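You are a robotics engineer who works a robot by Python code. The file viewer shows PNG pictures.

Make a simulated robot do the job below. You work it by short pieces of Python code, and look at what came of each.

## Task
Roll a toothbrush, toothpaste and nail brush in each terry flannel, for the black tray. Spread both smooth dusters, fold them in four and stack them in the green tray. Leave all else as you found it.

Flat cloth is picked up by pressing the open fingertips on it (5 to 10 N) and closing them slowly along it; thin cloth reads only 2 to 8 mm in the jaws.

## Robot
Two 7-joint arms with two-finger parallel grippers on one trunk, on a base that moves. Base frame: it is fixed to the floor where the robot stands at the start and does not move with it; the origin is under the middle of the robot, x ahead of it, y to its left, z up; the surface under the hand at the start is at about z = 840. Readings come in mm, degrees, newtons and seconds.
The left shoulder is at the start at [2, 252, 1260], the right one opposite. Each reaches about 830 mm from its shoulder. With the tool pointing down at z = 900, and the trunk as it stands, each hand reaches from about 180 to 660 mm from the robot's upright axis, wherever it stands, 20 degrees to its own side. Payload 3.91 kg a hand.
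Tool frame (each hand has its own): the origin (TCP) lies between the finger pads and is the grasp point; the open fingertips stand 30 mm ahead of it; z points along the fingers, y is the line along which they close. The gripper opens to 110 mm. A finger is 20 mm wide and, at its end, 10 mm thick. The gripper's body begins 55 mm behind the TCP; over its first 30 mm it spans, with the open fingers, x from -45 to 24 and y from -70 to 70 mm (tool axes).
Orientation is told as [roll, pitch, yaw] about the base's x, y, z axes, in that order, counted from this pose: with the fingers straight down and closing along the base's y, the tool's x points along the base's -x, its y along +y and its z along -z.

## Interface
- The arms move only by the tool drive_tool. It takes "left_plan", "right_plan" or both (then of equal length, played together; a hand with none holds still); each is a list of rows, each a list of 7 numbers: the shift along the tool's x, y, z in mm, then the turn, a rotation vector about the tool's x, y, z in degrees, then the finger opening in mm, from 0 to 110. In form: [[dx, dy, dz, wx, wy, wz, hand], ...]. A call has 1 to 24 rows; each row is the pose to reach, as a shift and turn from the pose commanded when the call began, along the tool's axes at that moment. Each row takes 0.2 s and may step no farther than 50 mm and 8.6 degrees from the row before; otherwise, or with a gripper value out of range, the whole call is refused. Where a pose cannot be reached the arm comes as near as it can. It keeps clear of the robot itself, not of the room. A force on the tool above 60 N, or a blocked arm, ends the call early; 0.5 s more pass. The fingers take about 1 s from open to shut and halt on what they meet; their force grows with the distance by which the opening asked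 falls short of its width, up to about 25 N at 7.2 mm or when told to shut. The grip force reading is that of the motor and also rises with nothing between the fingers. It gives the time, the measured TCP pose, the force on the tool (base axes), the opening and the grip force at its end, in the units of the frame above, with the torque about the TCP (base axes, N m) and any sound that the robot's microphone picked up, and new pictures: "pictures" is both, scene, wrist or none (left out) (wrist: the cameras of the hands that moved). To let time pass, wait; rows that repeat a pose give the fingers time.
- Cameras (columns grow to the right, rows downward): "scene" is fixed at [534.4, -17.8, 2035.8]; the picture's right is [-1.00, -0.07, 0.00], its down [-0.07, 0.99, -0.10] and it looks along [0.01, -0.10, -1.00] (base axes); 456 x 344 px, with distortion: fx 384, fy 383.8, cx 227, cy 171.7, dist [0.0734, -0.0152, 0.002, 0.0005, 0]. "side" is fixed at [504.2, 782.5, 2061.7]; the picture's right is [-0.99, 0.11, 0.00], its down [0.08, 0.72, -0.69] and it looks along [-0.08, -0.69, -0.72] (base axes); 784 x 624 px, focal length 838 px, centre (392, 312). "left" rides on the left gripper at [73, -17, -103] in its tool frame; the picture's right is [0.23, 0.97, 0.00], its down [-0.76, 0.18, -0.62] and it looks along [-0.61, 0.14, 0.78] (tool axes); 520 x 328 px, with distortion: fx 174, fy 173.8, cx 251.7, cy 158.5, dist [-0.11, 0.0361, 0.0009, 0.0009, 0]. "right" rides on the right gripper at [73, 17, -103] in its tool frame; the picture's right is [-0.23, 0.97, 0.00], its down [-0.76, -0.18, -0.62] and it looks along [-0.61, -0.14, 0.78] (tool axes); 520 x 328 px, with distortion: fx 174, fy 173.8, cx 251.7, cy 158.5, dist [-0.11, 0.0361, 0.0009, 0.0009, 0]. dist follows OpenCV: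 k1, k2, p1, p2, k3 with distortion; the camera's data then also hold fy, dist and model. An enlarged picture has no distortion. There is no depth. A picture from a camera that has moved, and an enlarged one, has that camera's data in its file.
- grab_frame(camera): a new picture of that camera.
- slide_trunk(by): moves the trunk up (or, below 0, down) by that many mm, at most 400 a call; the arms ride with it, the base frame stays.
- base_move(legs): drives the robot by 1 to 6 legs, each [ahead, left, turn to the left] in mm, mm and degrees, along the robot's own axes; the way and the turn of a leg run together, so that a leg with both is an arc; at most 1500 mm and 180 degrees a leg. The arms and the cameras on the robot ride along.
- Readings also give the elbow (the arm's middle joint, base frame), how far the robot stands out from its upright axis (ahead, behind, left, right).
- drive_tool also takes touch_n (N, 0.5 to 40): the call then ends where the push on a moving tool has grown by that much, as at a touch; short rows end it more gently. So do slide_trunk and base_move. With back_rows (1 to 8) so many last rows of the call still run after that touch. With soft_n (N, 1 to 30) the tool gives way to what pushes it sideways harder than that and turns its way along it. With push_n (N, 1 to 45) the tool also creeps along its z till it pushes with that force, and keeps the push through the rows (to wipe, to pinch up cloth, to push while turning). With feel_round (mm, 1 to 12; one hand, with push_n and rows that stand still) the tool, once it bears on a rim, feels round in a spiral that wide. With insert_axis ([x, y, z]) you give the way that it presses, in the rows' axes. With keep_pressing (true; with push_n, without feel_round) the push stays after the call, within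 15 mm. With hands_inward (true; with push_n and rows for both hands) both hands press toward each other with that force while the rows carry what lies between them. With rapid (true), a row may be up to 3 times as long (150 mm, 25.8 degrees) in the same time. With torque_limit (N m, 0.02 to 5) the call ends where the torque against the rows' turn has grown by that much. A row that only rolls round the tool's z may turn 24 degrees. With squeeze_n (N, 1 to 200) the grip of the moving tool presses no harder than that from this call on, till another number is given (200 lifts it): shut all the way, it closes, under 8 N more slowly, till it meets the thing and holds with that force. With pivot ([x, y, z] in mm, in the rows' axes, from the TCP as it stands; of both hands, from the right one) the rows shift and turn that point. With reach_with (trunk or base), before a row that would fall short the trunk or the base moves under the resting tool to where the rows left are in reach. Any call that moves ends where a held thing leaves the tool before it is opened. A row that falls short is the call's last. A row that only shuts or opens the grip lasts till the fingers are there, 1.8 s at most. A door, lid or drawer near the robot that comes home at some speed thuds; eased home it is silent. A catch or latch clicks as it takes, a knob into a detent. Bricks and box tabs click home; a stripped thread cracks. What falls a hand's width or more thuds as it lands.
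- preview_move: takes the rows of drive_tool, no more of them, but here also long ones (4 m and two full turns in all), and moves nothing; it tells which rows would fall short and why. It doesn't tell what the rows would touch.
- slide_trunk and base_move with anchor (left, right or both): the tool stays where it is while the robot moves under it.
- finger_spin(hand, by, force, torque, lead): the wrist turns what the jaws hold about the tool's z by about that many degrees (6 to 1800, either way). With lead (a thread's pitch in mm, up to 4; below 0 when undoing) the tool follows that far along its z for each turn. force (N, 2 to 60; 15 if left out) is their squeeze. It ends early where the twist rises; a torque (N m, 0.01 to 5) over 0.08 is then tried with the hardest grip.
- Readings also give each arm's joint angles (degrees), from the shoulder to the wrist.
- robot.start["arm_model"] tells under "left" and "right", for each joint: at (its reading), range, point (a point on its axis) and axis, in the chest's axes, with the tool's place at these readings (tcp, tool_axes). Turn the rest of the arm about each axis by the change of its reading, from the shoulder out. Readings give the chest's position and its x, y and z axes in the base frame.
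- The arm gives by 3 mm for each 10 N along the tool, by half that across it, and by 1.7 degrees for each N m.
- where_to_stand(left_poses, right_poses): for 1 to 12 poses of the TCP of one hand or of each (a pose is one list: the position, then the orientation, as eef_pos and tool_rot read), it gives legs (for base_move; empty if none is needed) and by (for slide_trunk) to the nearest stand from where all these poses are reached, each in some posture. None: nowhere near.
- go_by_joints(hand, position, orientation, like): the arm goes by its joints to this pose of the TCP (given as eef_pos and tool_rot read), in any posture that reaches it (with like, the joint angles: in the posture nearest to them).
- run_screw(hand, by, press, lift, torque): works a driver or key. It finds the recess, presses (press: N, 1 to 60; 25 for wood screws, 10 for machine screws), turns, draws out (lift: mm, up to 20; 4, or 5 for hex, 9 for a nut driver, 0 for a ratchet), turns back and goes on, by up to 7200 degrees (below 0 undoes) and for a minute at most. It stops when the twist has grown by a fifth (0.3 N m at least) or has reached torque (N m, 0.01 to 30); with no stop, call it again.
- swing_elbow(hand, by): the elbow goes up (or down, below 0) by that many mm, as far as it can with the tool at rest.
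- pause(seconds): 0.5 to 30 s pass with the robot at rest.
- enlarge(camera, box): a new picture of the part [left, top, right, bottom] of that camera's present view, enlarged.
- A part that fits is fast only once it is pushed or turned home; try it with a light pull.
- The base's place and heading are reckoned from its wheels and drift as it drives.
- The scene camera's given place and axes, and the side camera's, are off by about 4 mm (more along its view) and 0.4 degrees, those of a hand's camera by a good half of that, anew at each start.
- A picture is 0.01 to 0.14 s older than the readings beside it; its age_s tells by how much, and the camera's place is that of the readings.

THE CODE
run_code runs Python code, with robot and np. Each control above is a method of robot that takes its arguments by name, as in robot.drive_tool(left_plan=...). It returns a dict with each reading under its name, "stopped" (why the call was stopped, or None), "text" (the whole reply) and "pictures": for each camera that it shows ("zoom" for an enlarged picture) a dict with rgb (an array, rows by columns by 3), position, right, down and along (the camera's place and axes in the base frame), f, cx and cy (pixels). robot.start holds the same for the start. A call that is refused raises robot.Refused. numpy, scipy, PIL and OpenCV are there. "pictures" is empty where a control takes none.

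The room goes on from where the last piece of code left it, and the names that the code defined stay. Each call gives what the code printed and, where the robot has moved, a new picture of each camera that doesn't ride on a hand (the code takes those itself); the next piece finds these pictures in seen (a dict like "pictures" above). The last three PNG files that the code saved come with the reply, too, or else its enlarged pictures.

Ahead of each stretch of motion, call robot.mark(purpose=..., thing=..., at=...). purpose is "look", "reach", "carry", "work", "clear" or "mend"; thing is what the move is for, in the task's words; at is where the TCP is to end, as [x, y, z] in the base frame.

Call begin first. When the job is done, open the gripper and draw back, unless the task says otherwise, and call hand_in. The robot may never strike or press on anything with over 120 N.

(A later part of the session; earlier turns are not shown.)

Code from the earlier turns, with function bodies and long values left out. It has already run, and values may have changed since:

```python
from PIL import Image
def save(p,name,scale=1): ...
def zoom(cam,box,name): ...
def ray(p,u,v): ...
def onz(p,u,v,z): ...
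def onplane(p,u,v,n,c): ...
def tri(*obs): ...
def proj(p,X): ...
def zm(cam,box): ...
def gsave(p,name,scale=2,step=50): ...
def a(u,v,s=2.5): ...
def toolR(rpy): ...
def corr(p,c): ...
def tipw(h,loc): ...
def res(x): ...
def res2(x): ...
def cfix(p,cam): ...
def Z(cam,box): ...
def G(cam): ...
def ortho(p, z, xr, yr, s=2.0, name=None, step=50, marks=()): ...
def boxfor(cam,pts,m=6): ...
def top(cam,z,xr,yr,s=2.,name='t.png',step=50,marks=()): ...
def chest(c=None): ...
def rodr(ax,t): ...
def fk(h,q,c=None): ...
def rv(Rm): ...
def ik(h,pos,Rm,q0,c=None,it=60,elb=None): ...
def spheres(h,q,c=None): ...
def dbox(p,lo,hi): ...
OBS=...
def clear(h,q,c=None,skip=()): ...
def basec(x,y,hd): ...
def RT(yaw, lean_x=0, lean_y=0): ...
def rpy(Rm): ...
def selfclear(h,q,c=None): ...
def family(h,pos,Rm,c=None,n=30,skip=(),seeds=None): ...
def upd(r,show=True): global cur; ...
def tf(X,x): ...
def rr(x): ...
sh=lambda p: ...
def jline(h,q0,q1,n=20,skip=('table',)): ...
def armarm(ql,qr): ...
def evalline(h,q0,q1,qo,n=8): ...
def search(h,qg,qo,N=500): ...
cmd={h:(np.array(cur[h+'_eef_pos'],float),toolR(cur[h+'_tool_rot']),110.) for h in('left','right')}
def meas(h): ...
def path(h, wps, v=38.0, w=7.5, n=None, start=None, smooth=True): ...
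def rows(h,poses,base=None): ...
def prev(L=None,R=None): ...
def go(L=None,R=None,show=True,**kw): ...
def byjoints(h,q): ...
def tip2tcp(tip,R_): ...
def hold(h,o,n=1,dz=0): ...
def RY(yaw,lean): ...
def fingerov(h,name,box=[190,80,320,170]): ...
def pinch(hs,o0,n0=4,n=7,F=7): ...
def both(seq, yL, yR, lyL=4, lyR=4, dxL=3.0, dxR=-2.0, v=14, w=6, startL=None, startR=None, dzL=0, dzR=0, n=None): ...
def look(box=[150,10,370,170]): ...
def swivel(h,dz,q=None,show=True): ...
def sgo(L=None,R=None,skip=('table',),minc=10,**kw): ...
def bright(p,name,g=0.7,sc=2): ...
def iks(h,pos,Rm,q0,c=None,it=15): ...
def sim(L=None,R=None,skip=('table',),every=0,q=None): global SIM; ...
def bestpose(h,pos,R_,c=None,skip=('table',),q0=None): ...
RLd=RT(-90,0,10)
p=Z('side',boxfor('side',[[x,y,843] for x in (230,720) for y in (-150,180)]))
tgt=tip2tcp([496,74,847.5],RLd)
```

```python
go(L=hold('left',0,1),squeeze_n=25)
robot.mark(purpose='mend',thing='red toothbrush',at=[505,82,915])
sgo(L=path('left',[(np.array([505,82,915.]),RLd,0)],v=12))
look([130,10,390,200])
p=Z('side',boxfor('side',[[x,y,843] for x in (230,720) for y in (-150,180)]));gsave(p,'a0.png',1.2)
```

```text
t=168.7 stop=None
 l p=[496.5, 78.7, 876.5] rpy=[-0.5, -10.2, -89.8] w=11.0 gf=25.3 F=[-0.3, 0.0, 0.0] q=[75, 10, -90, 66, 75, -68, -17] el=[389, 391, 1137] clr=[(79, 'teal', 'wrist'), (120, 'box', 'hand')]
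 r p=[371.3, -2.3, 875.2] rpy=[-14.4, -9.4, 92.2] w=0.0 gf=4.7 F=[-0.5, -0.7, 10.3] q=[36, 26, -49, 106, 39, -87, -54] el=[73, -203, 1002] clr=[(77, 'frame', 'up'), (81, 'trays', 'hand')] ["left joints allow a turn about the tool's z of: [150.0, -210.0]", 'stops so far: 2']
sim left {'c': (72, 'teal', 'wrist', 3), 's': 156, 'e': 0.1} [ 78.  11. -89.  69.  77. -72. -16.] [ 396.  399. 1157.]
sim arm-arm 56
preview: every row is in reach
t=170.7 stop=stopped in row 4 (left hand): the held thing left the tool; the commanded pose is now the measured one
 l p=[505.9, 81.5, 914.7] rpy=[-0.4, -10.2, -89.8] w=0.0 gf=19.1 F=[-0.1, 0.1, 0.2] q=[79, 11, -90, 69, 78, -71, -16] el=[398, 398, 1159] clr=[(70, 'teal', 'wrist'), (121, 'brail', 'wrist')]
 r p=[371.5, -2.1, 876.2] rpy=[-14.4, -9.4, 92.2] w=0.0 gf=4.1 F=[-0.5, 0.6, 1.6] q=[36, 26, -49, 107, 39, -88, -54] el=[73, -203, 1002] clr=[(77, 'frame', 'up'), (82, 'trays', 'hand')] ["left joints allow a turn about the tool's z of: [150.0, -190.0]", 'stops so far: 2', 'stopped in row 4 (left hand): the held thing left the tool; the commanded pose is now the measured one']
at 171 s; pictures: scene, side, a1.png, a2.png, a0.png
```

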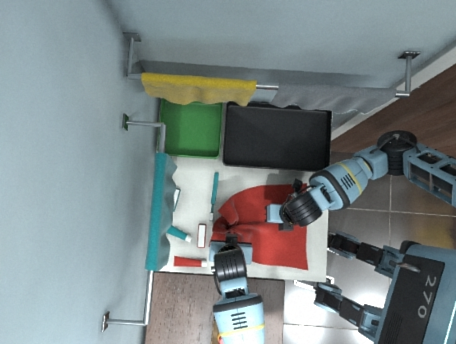

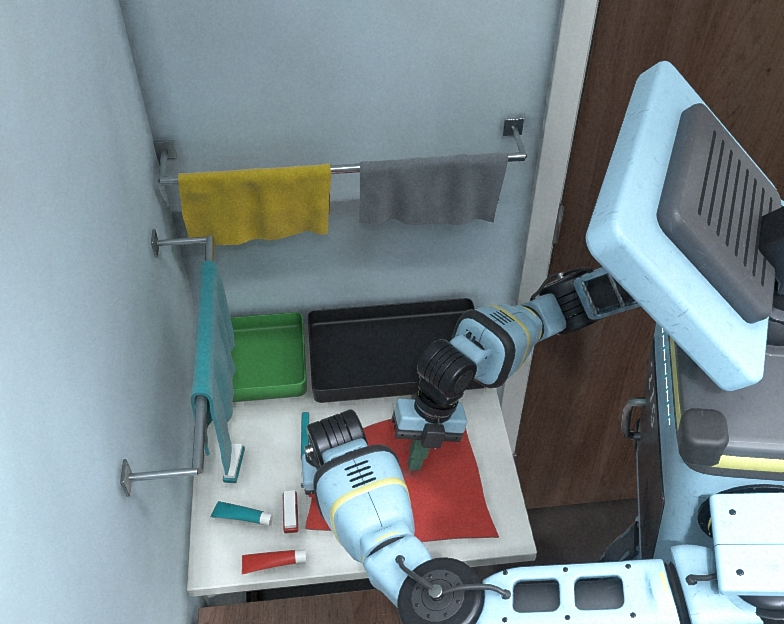

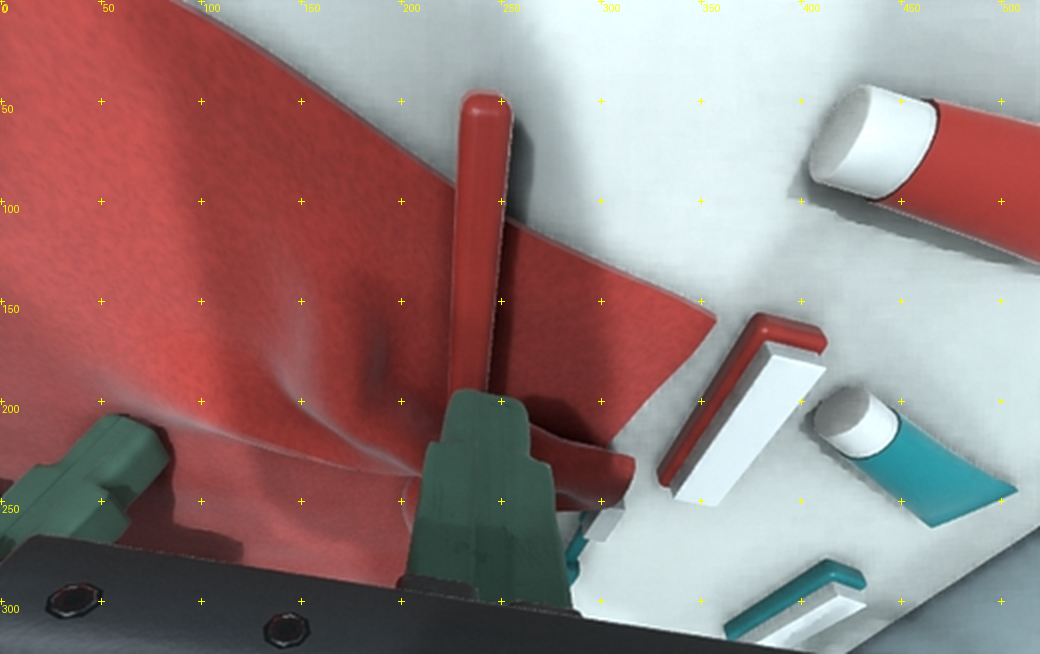

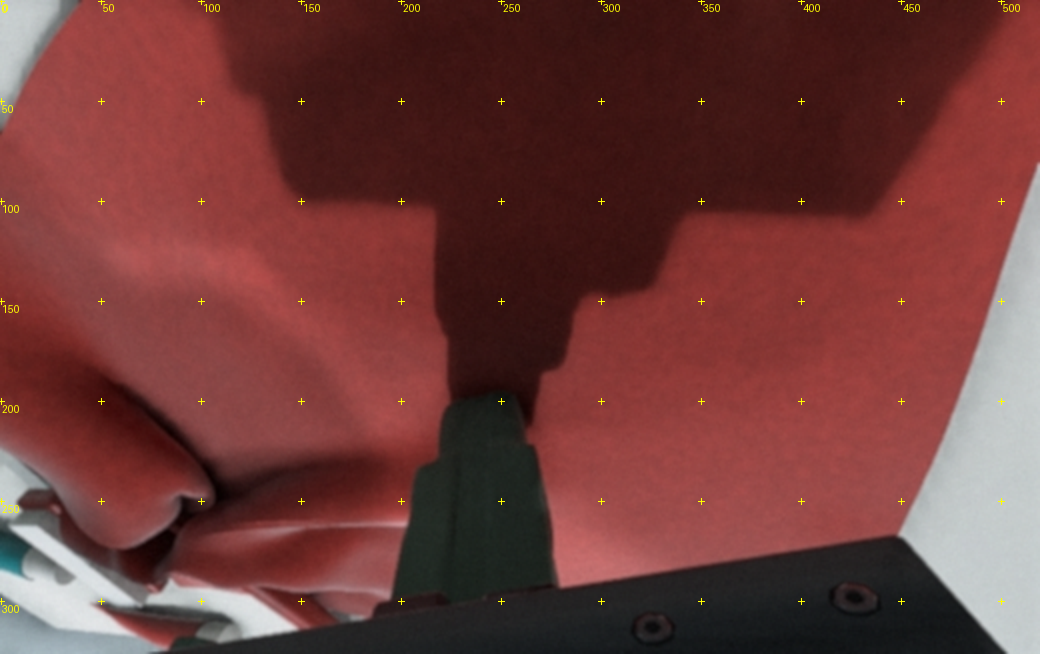

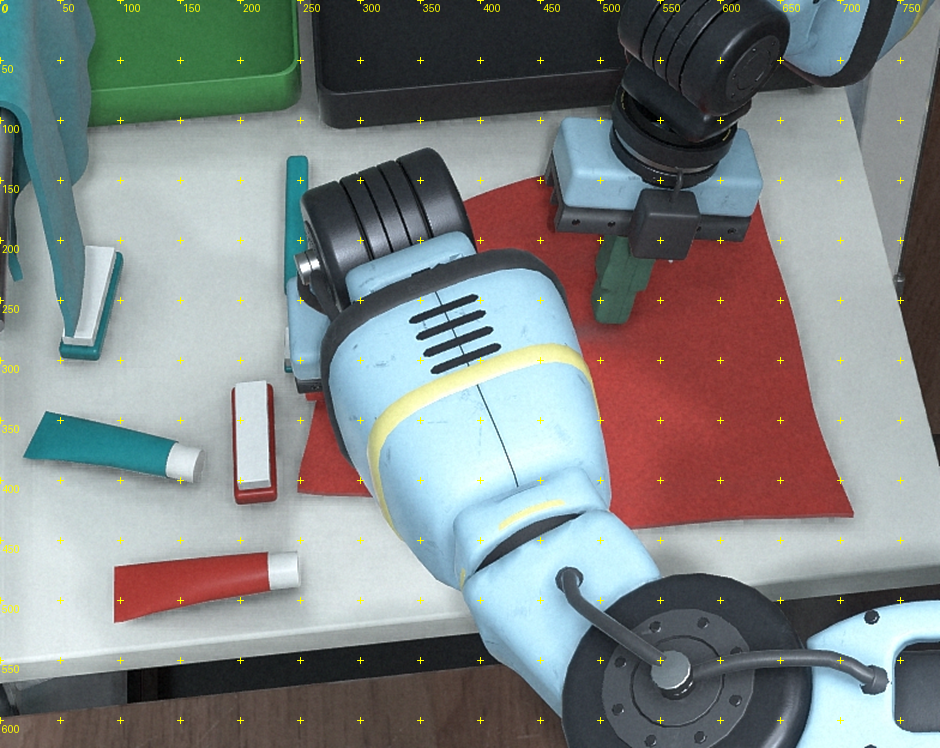

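```python
p,_=top('scene',848,(240,700),(-170,190),2.4,'a0.png')
I=Image.open('a0.png'); I=Image.fromarray((255*(np.array(I)/255.)**0.7).astype(np.uint8)); I.save('a0.png')
bright(Z('left',[200,90,320,190]),'a1.png',0.6,2)
bright(Z('right',[130,70,280,180]),'a2.png',0.6,2)
```

```text
at 171 s; pictures: a0.png, a1.png, a2.png
```

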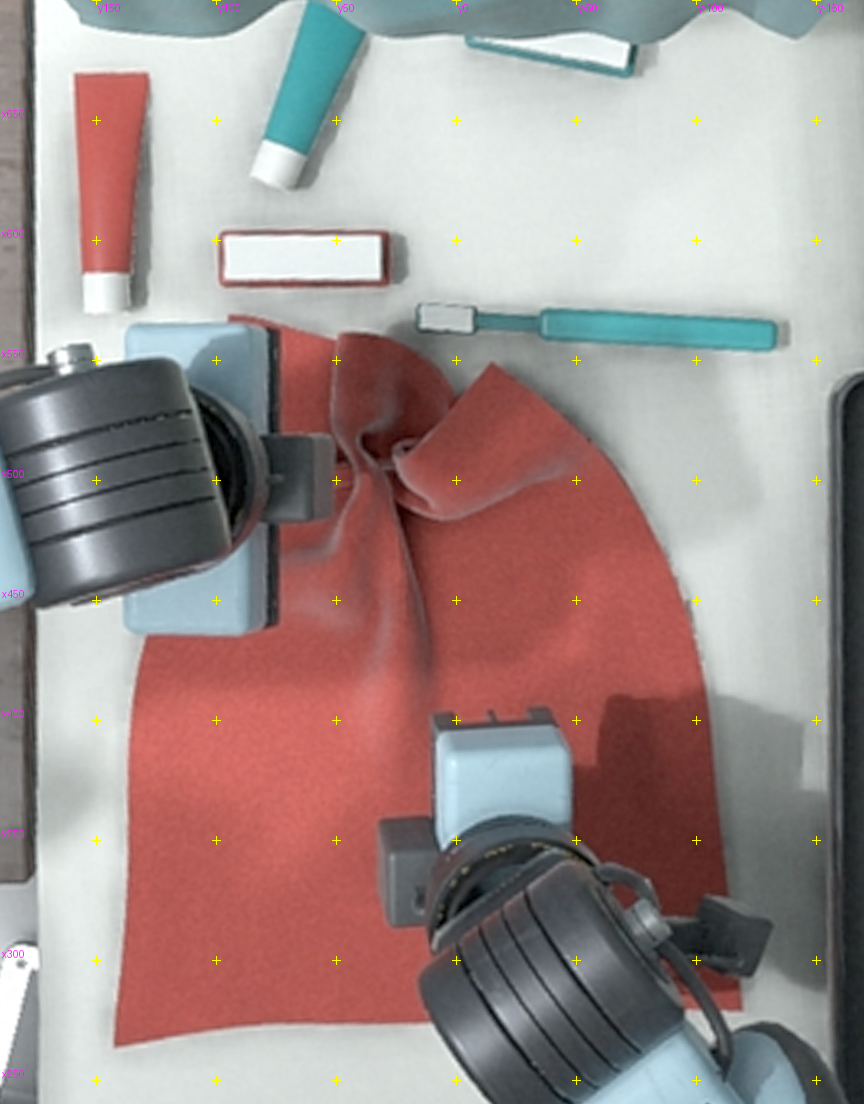

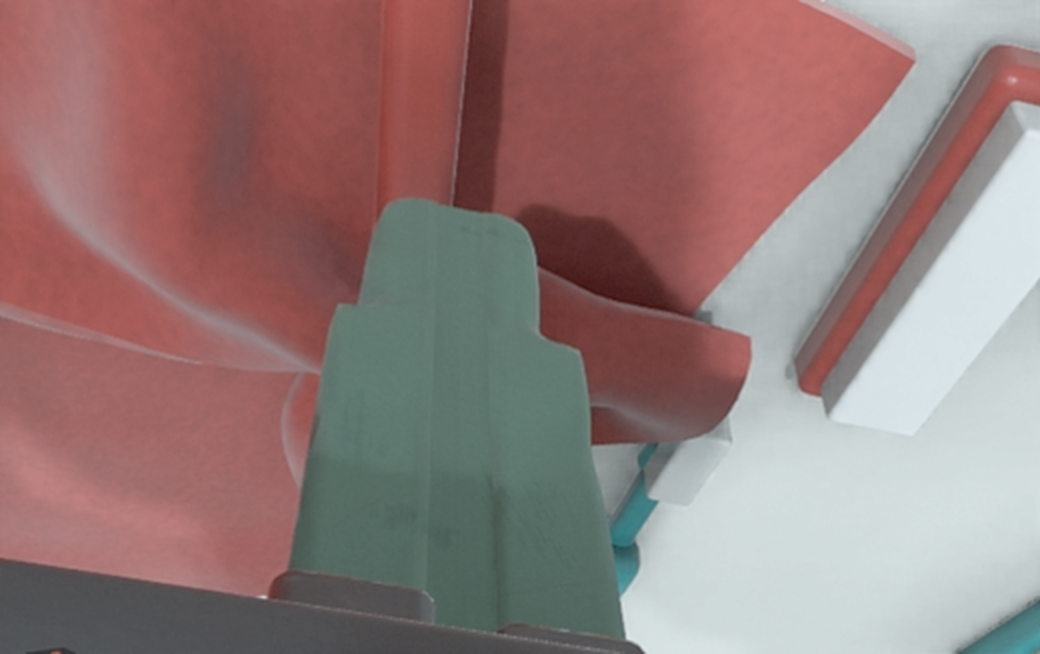

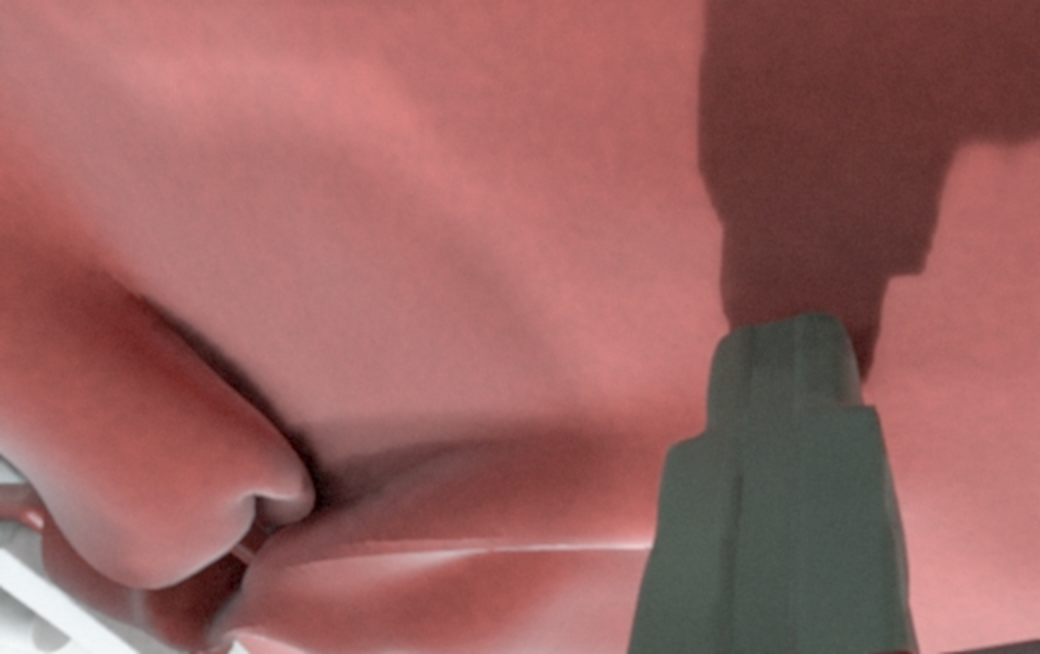

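```python
pl=Z('left',[130,10,390,200])
for uv in [(486,100),(478,200),(470,385)]:
    print(uv,[onz(pl,*a(*uv,2),z).round(1) for z in (848,852,856)])
for uv in [(455,188),(505,217),(715,318)]:
    print('hem',uv,onz(pl,*a(*uv,2),843).round(1))
gsave(pl,'a1.png',2)
```

```text
(486, 100) [array([490.1, 139.8, 848. ]), array([490.1, 140.6, 852. ]), array([490.1, 141.5, 856. ])]
(478, 200) [array([492.6, 118.8, 848. ]), array([492.5, 120.1, 852. ]), array([492.5, 121.5, 856. ])]
(470, 385) [array([501.6,  62.3, 848. ]), array([501.3,  65.2, 852. ]), array([501.1,  68. , 856. ])]
hem (455, 188) [486.1 118.4 843. ]
hem (505, 217) [500.6 114.7 843. ]
hem (715, 318) [570.2 102.  843. ]
at 171 s; pictures: a1.png
```

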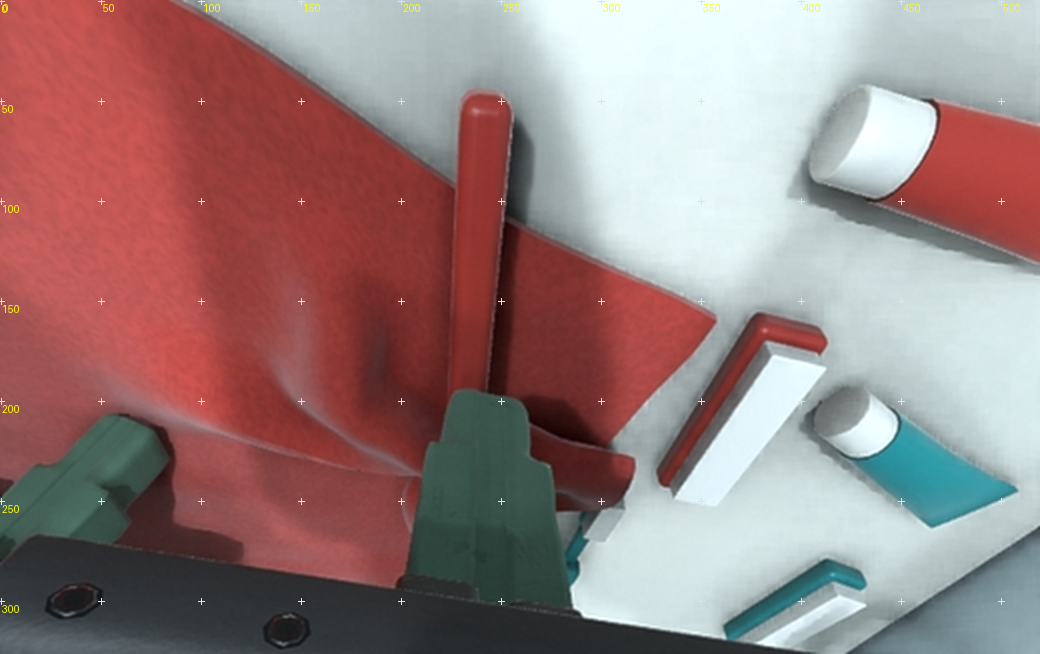

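```python
cmd['right']=meas('right')+(0.,); cmd['left']=meas('left')+(0.,)
RLe=RT(-82,0,2); RRe=RT(90,-8,-8)
tl=tip2tcp([491,131,841.8],RLe); tr=tip2tcp([488,-42,852],RRe)
WL=[(tl+[0,0,30],RLe,26),(tl,RLe,26)]
WR=[(cmd['right'][0]+[10,-5,30],cmd['right'][1],0),(tr+[-5,0,30],RRe,0),(tr,RRe,0)]
n=10
PL=path('left',WL,n=n); PR=path('right',WR,n=n)
robot.mark(purpose='mend',thing='red toothbrush',at=tl.round(0).tolist())
sgo(PL,PR)
look([130,10,390,200])
```

```text
sim left {'c': (73, 'teal', 'wrist', 0), 's': 163, 'e': 0.1} [ 77.  15. -94.  73.  74. -74.  -5.] [ 396.  420. 1145.]
sim right {'c': (74, 'frame', 'up', 1), 's': 148, 'e': 0} [ 53.  16. -48.  74.  46. -87. -68.] [ 165. -169. 1048.]
sim arm-arm 64
preview: every row is in reach
t=173.7 stop=None
 l p=[490.9, 133.0, 873.3] rpy=[-0.2, -2.0, -81.9] w=27.0 gf=0.1 F=[0.4, -1.0, 0.6] q=[76, 15, -93, 74, 73, -74, -5] el=[395, 422, 1143] clr=[(87, 'teal', 'wrist'), (95, 'box', 'hand')]
 r p=[484.5, -47.0, 880.5] rpy=[-8.1, -7.7, 90.9] w=0.0 gf=4.6 F=[-0.4, 0.3, -0.2] q=[53, 16, -48, 73, 46, -87, -68] el=[166, -170, 1049] clr=[(76, 'trays', 'hand'), (83, 'grey', 'up')] ["left joints allow a turn about the tool's z of: [160.0, -210.0]", "right joints allow a turn about the tool's z of: [220.0, -110.0]", 'stops so far: 2']
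at 174 s; pictures: scene, side, a1.png, a2.png
```

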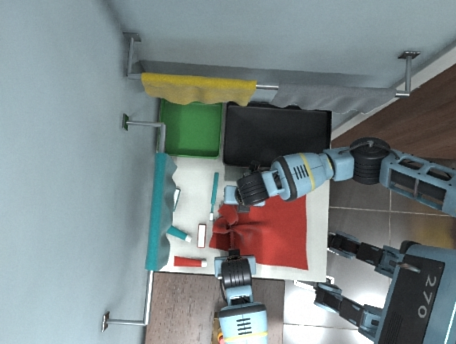

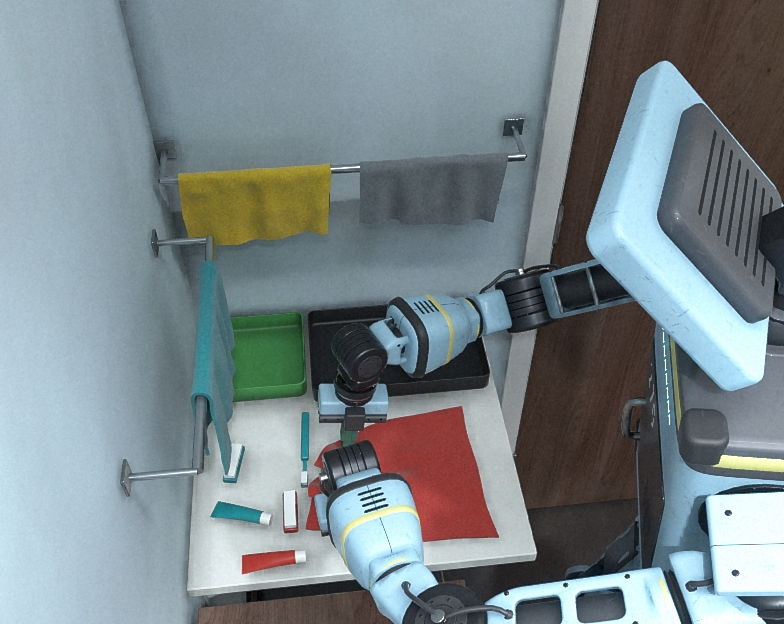

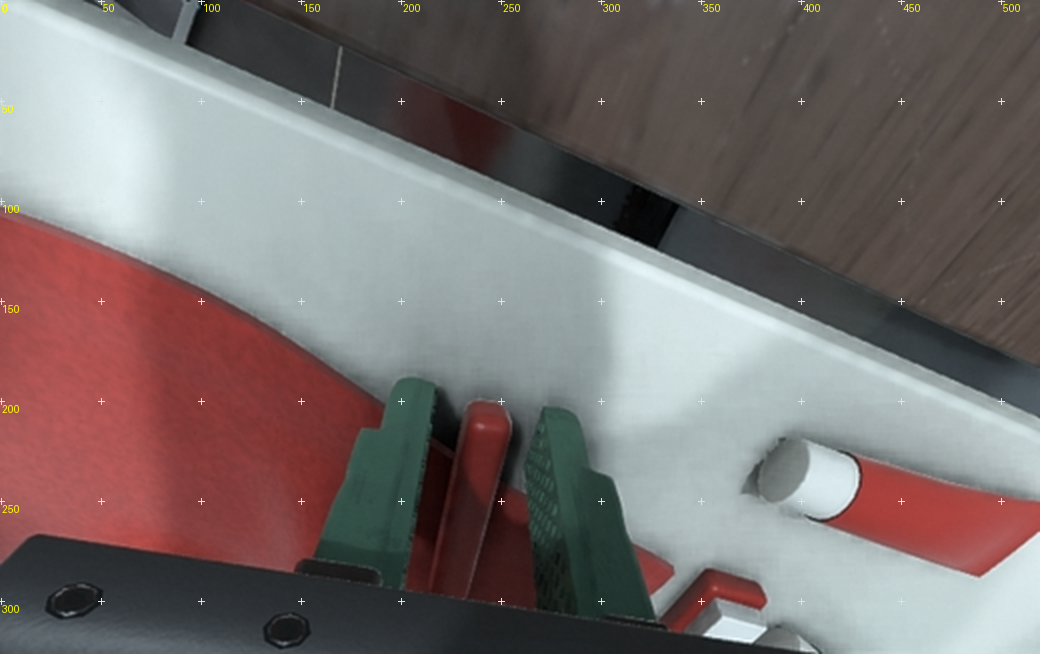

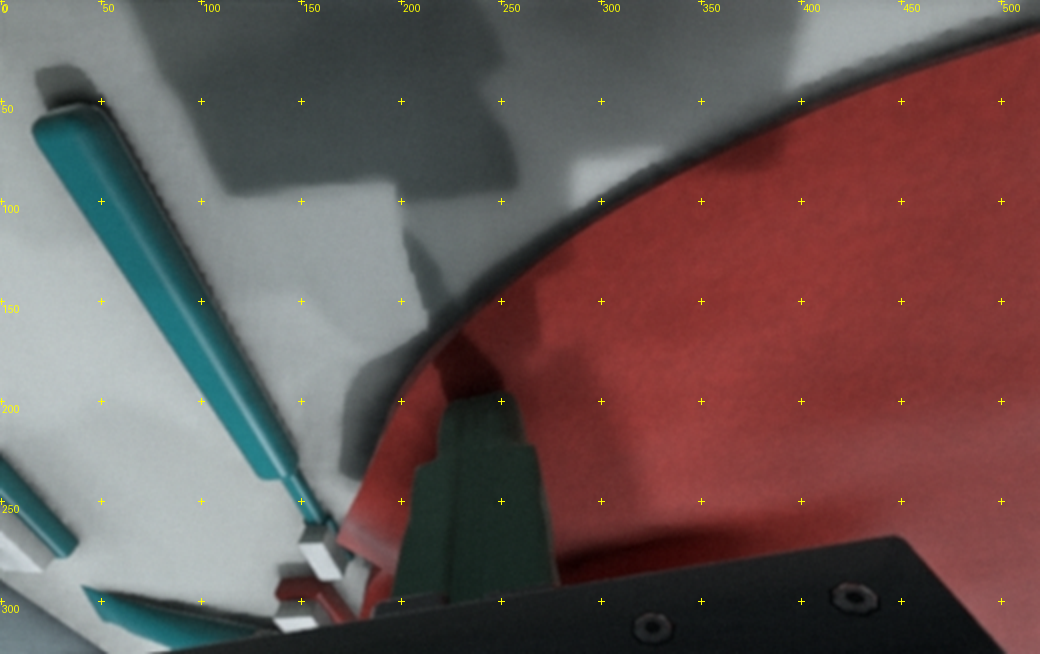

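```python
robot.mark(purpose='mend',thing='red toothbrush',at=[484,175,878])
go(R=hold('right',0,5),push_n=22,keep_pressing=True)
p0=cmd['left'][0]+[0.3,-2.5,-1.5]
go(L=[(p0,RLe,26),(p0,RLe,0)],squeeze_n=25)
d=np.array([-0.14,0.99,0.05])
go(L=path('left',[(p0+d*25,RLe,0)],v=6))
look([130,10,390,200])
```

```text
t=174.9 stop=None
 l p=[488.9, 133.4, 872.3] rpy=[-0.2, -2.0, -82.0] w=27.0 gf=0.0 F=[0.3, 0.0, 0.6] q=[76, 15, -93, 73, 73, -74, -5] el=[395, 421, 1143] clr=[(88, 'teal', 'wrist'), (94, 'box', 'hand')]
 r p=[486.5, -44.5, 873.4] rpy=[-8.2, -7.7, 91.0] w=0.0 gf=4.4 F=[-4.8, -1.8, 23.4] q=[53, 15, -49, 71, 46, -86, -69] el=[168, -165, 1049] clr=[(69, 'trays', 'hand'), (86, 'grey', 'up')] ["right joints allow a turn about the tool's z of: [220.0, -110.0]", 'stops so far: 2']
t=175.6 stop=None
 l p=[489.5, 130.9, 871.6] rpy=[-0.4, -2.0, -82.0] w=11.0 gf=25.0 F=[-0.4, -0.2, 2.0] q=[76, 15, -93, 73, 74, -74, -6] el=[395, 419, 1142] clr=[(88, 'teal', 'wrist'), (96, 'box', 'hand')]
 r p=[486.5, -44.5, 873.4] rpy=[-8.1, -7.6, 91.0] w=0.0 gf=4.8 F=[-4.3, -1.9, 20.8] q=[53, 15, -49, 71, 46, -86, -69] el=[168, -165, 1048] clr=[(70, 'trays', 'hand'), (86, 'grey', 'up')] ["left joints allow a turn about the tool's z of: [160.0, -210.0]", 'stops so far: 2']
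t=176.9 stop=None
 l p=[486.3, 154.8, 873.2] rpy=[-0.2, -2.1, -82.0] w=11.0 gf=24.9 F=[-0.1, -2.2, 0.2] q=[76, 19, -94, 78, 74, -74, -4] el=[397, 444, 1147] clr=[(79, 'box', 'hand'), (94, 'teal', 'wrist')]
 r p=[487.1, -44.1, 873.4] rpy=[-8.3, -7.7, 91.0] w=0.0 gf=4.2 F=[-4.3, -0.7, 21.7] q=[53, 15, -49, 71, 46, -86, -69] el=[168, -164, 1049] clr=[(69, 'trays', 'hand'), (86, 'grey', 'up')] ["left joints allow a turn about the tool's z of: [170.0, -210.0]", 'stops so far: 2']
at 177 s; pictures: scene, side, a1.png, a2.png
```

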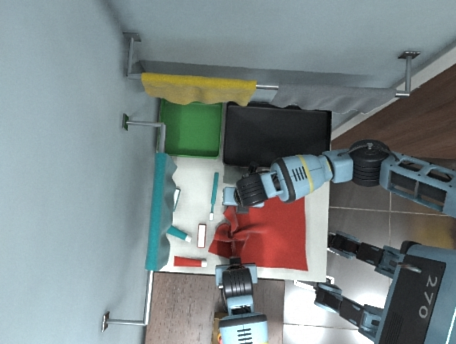

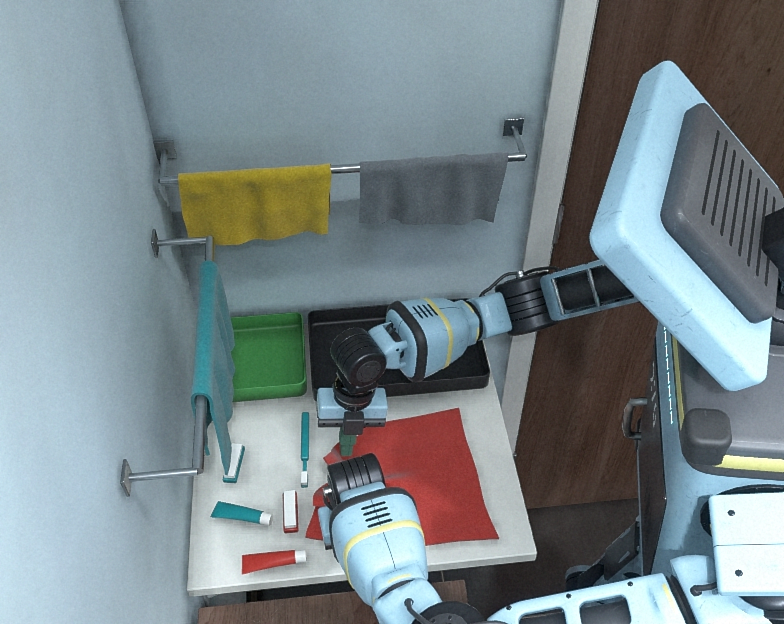

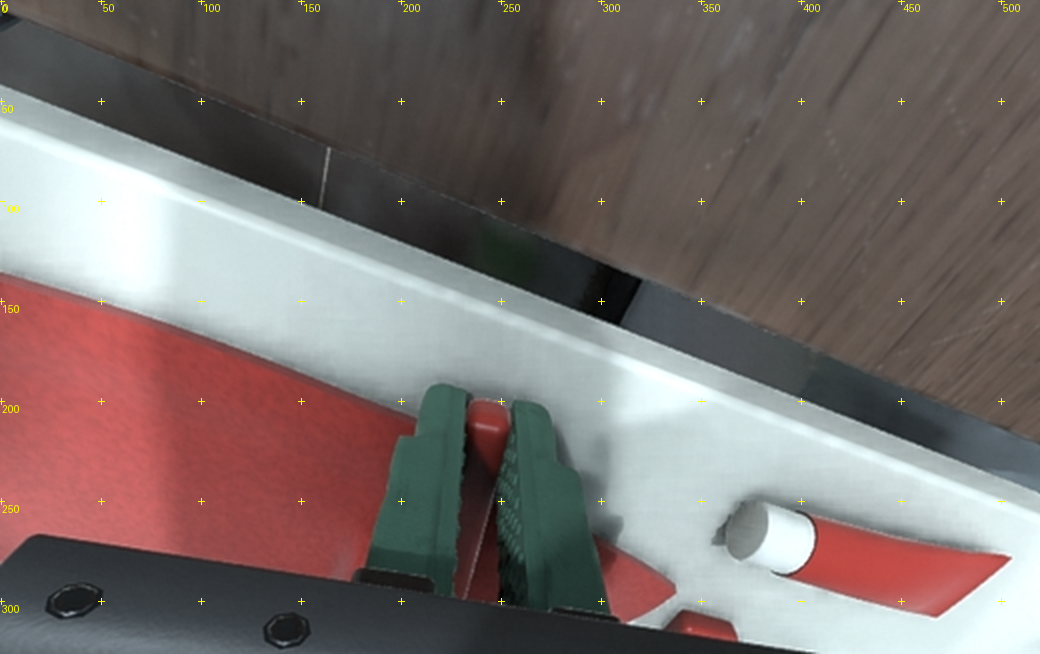

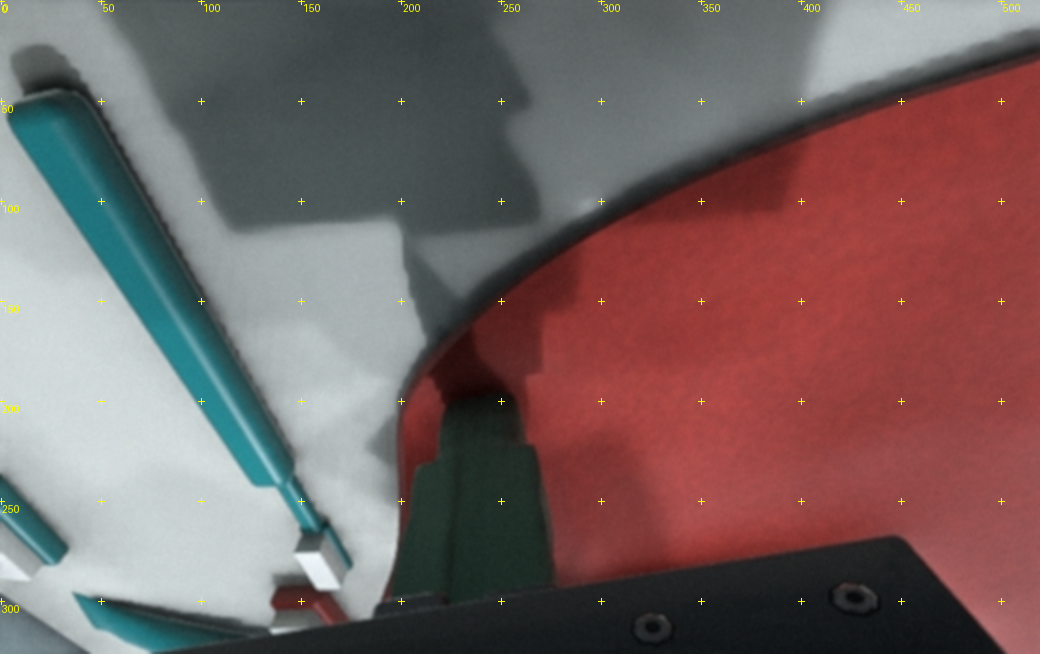

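```python
def sv(xr=(400,620),yr=(-80,200),s=3.5,g=0.7,name='a0.png',cam='scene',z=848):
    p,_=top(cam,z,xr,yr,s,name)
    I=Image.open(name); I=Image.fromarray((255*(np.array(I)/255.)**g).astype(np.uint8)); I.save(name); return p
sv(name='a1.png')
go(L=path('left',[(p0+d*45,RLe,0)],v=5))
sv()
```

```text
t=180.0 stop=None
 l p=[483.5, 172.1, 874.5] rpy=[-0.2, -2.4, -82.1] w=11.0 gf=24.7 F=[0.5, -8.3, -0.9] q=[76, 22, -94, 82, 73, -73, -4] el=[397, 464, 1148] clr=[(70, 'box', 'hand'), (102, 'teal', 'wrist')]
 r p=[488.4, -41.4, 873.4] rpy=[-8.6, -8.1, 91.2] w=0.0 gf=3.7 F=[-1.5, 3.4, 21.8] q=[53, 15, -49, 71, 46, -85, -69] el=[169, -163, 1049] clr=[(69, 'trays', 'hand'), (87, 'grey', 'up')] ["left joints allow a turn about the tool's z of: [170.0, -180.0]", 'stops so far: 2']
at 180 s; pictures: scene, side, a1.png, a0.png
```

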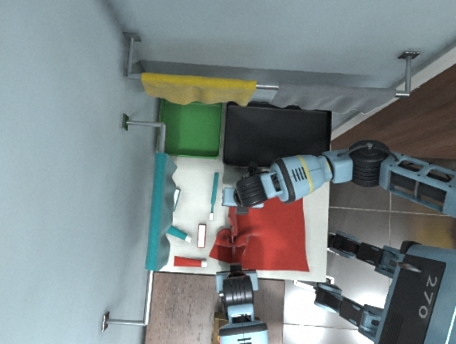

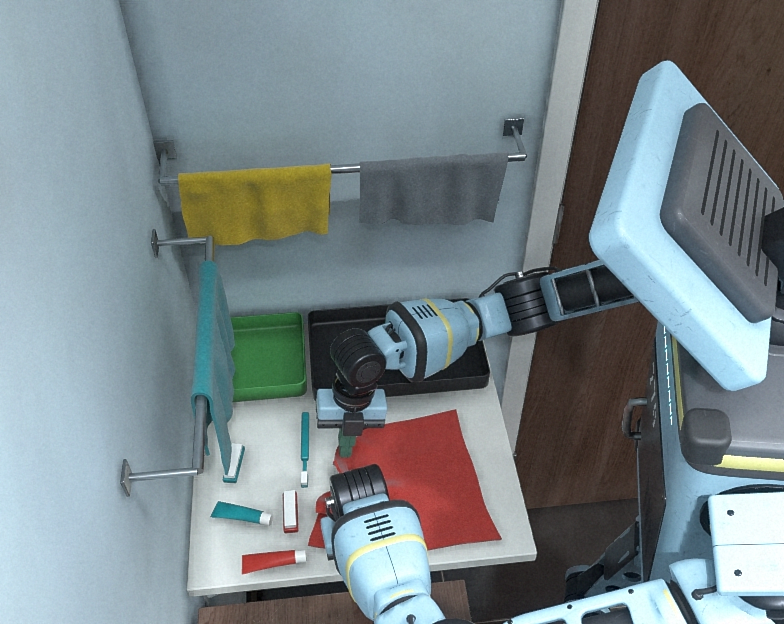

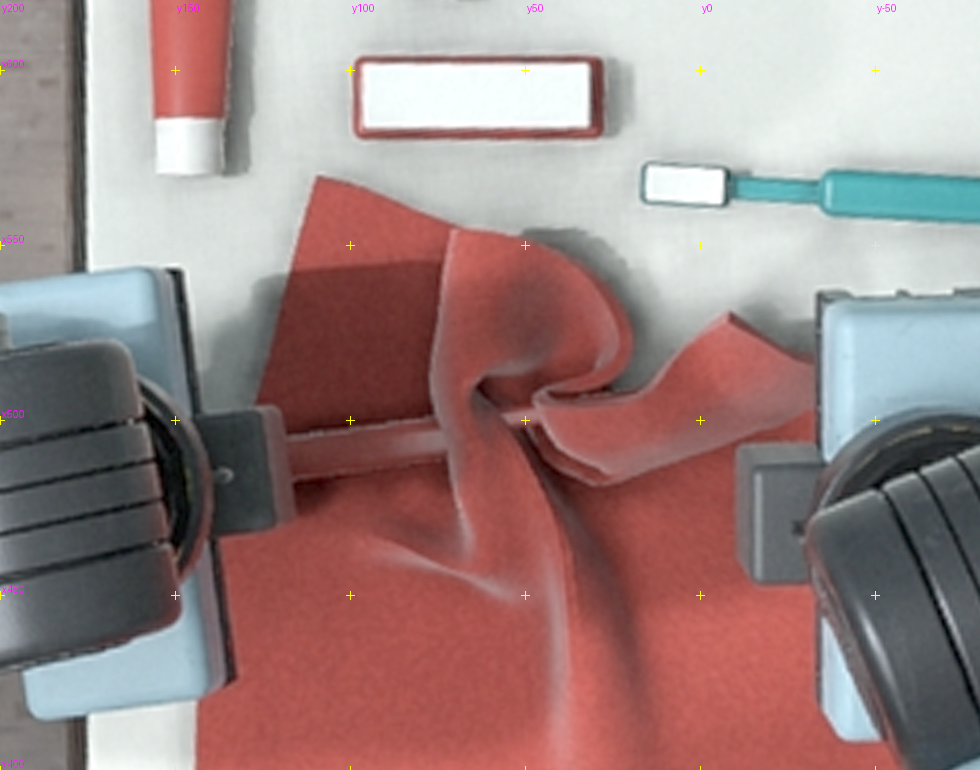

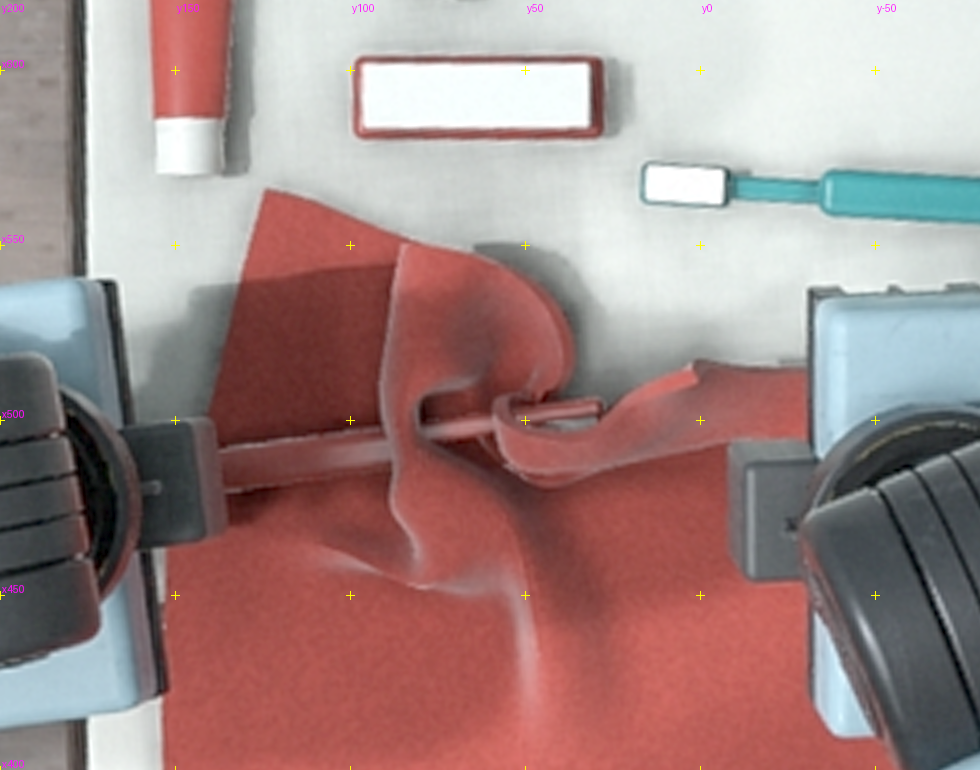

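```python
p1=cmd['left'][0].copy()
go(L=path('left',[(p1+[3,14,2],RLe,0)],v=3.5))
sv()
```

```text
t=181.5 stop=None
 l p=[486.4, 186.1, 876.6] rpy=[-0.3, -2.5, -82.2] w=11.0 gf=24.2 F=[-0.6, -8.5, -0.8] q=[76, 25, -94, 84, 73, -73, -4] el=[397, 477, 1150] clr=[(66, 'box', 'hand'), (104, 'teal', 'wrist')]
 r p=[488.7, -40.5, 873.5] rpy=[-8.6, -8.2, 91.2] w=0.0 gf=4.4 F=[-1.6, 4.6, 22.9] q=[53, 14, -49, 71, 46, -85, -69] el=[169, -163, 1049] clr=[(70, 'trays', 'hand'), (87, 'grey', 'up')] ["left joints allow a turn about the tool's z of: [170.0, -180.0]", 'stops so far: 2']
at 182 s; pictures: scene, side, a0.png
```

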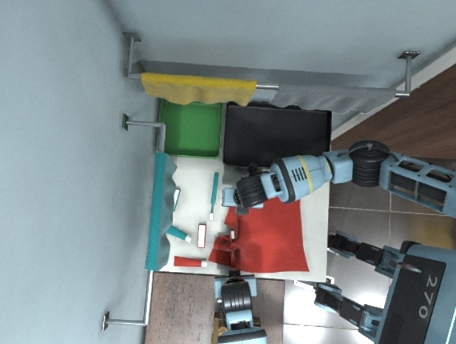

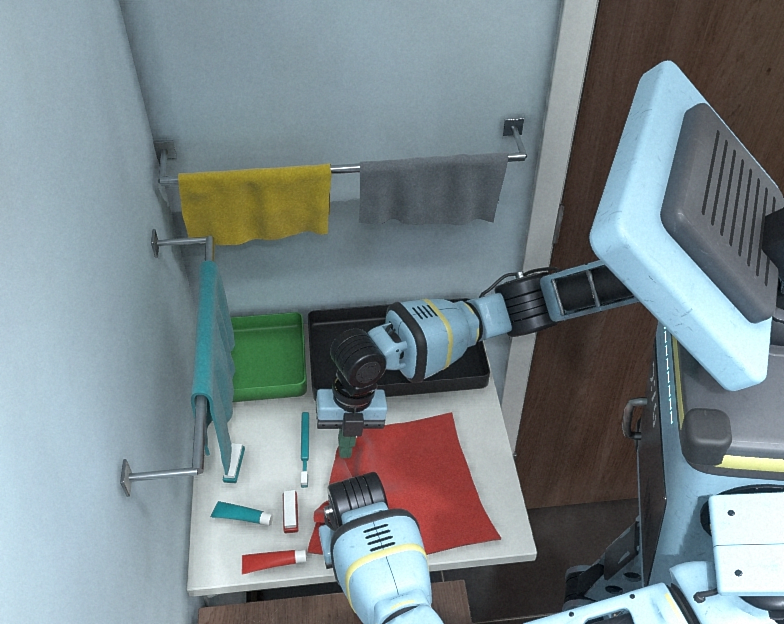

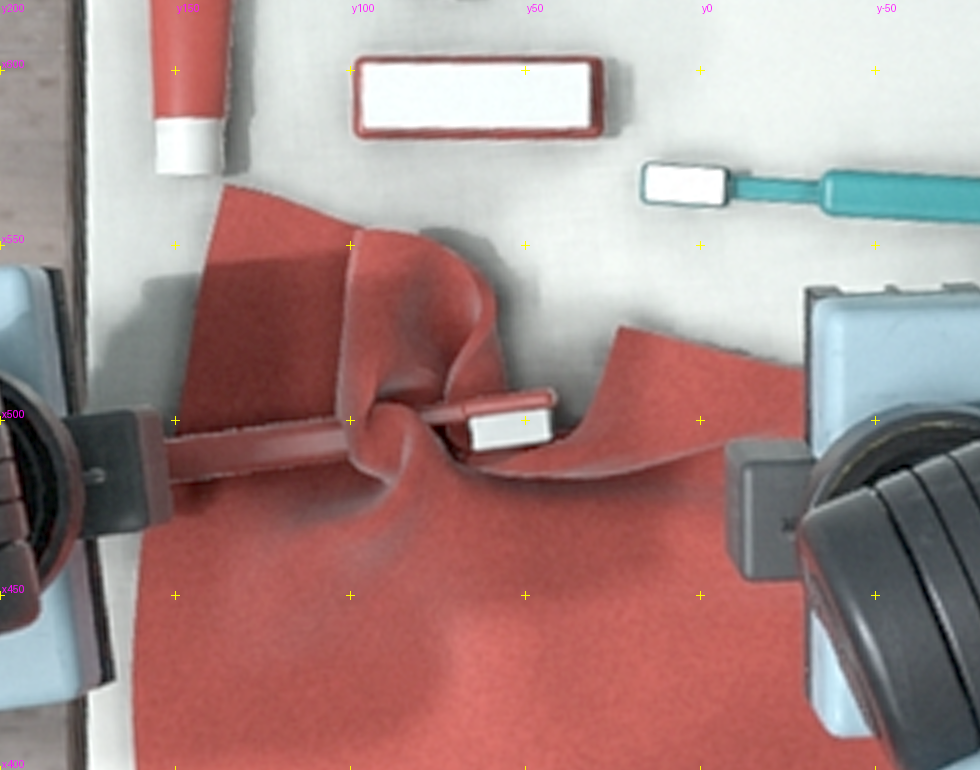

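```python
p1=cmd['left'][0].copy()
go(L=path('left',[(p1+[0,14,4],RLe,0)],v=3.5))
sv(yr=(-60,220))
```

```text
t=186.6 stop=None
 l p=[486.7, 203.9, 879.8] rpy=[-0.2, -2.1, -82.1] w=11.0 gf=25.4 F=[-0.2, -3.0, -0.7] q=[76, 28, -94, 86, 73, -74, -4] el=[397, 493, 1152] clr=[(63, 'box', 'hand'), (111, 'teal', 'wrist')]
 r p=[489.1, -39.2, 873.6] rpy=[-8.8, -8.4, 91.5] w=0.0 gf=4.5 F=[-0.4, 6.2, 22.2] q=[53, 15, -49, 71, 46, -85, -69] el=[168, -163, 1048] clr=[(69, 'trays', 'hand'), (88, 'grey', 'up')] ["left joints allow a turn about the tool's z of: [170.0, -180.0]", 'stops so far: 2']
at 187 s; pictures: scene, side, a0.png
```

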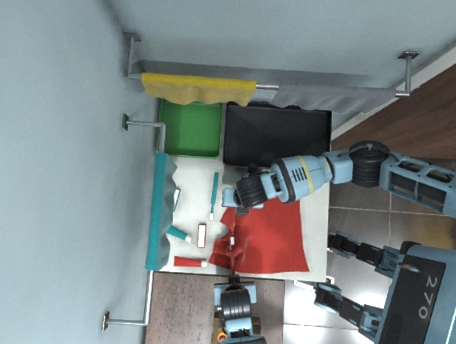

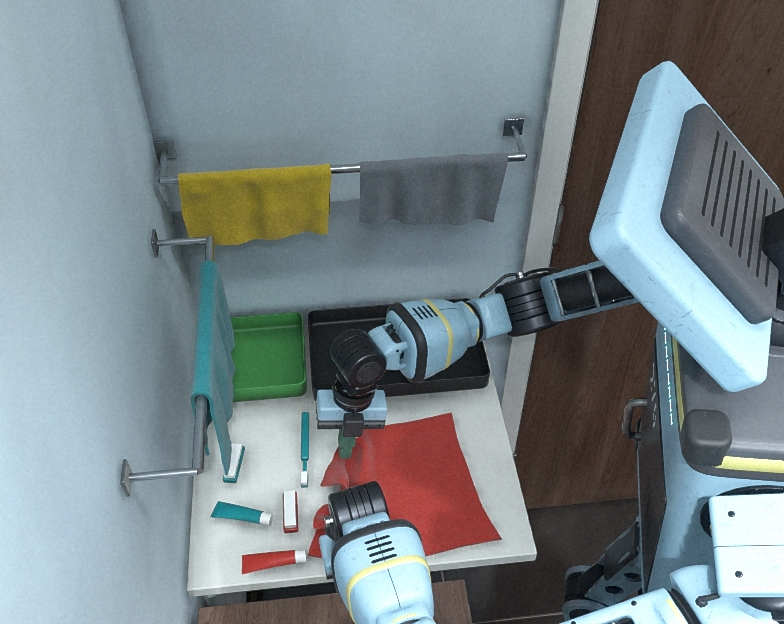

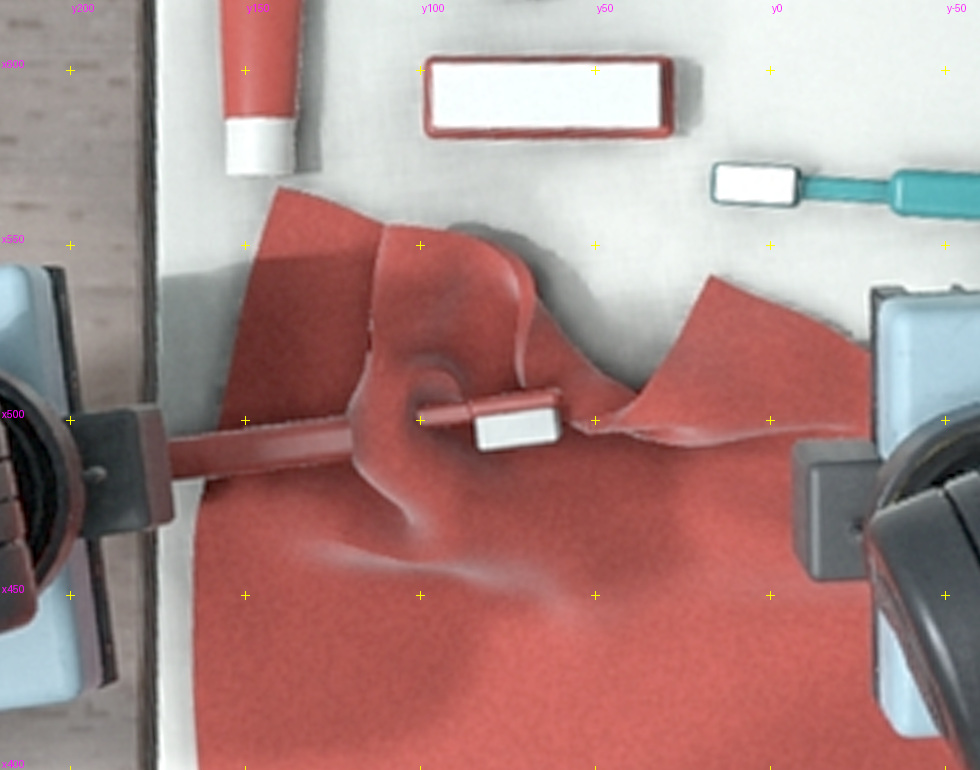

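```python
p1=cmd['left'][0].copy()
go(L=path('left',[(p1+[-1,18,5],RLe,0)],v=3.6))
sv(yr=(-60,240),s=3.3)
```

```text
t=192.0 stop=None
 l p=[485.3, 220.7, 885.0] rpy=[-0.2, -2.2, -82.1] w=11.0 gf=25.1 F=[-0.3, -4.8, -0.8] q=[77, 31, -94, 90, 73, -74, -5] el=[395, 510, 1156] clr=[(66, 'box', 'hand'), (121, 'teal', 'wrist')]
 r p=[489.1, -39.2, 873.6] rpy=[-8.8, -8.5, 91.5] w=0.0 gf=5.0 F=[-0.4, 7.3, 22.7] q=[53, 15, -49, 71, 46, -85, -69] el=[168, -163, 1048] clr=[(69, 'trays', 'hand'), (87, 'grey', 'up')] ["left joints allow a turn about the tool's z of: [170.0, -180.0]", 'stops so far: 2']
at 192 s; pictures: scene, side, a0.png
```

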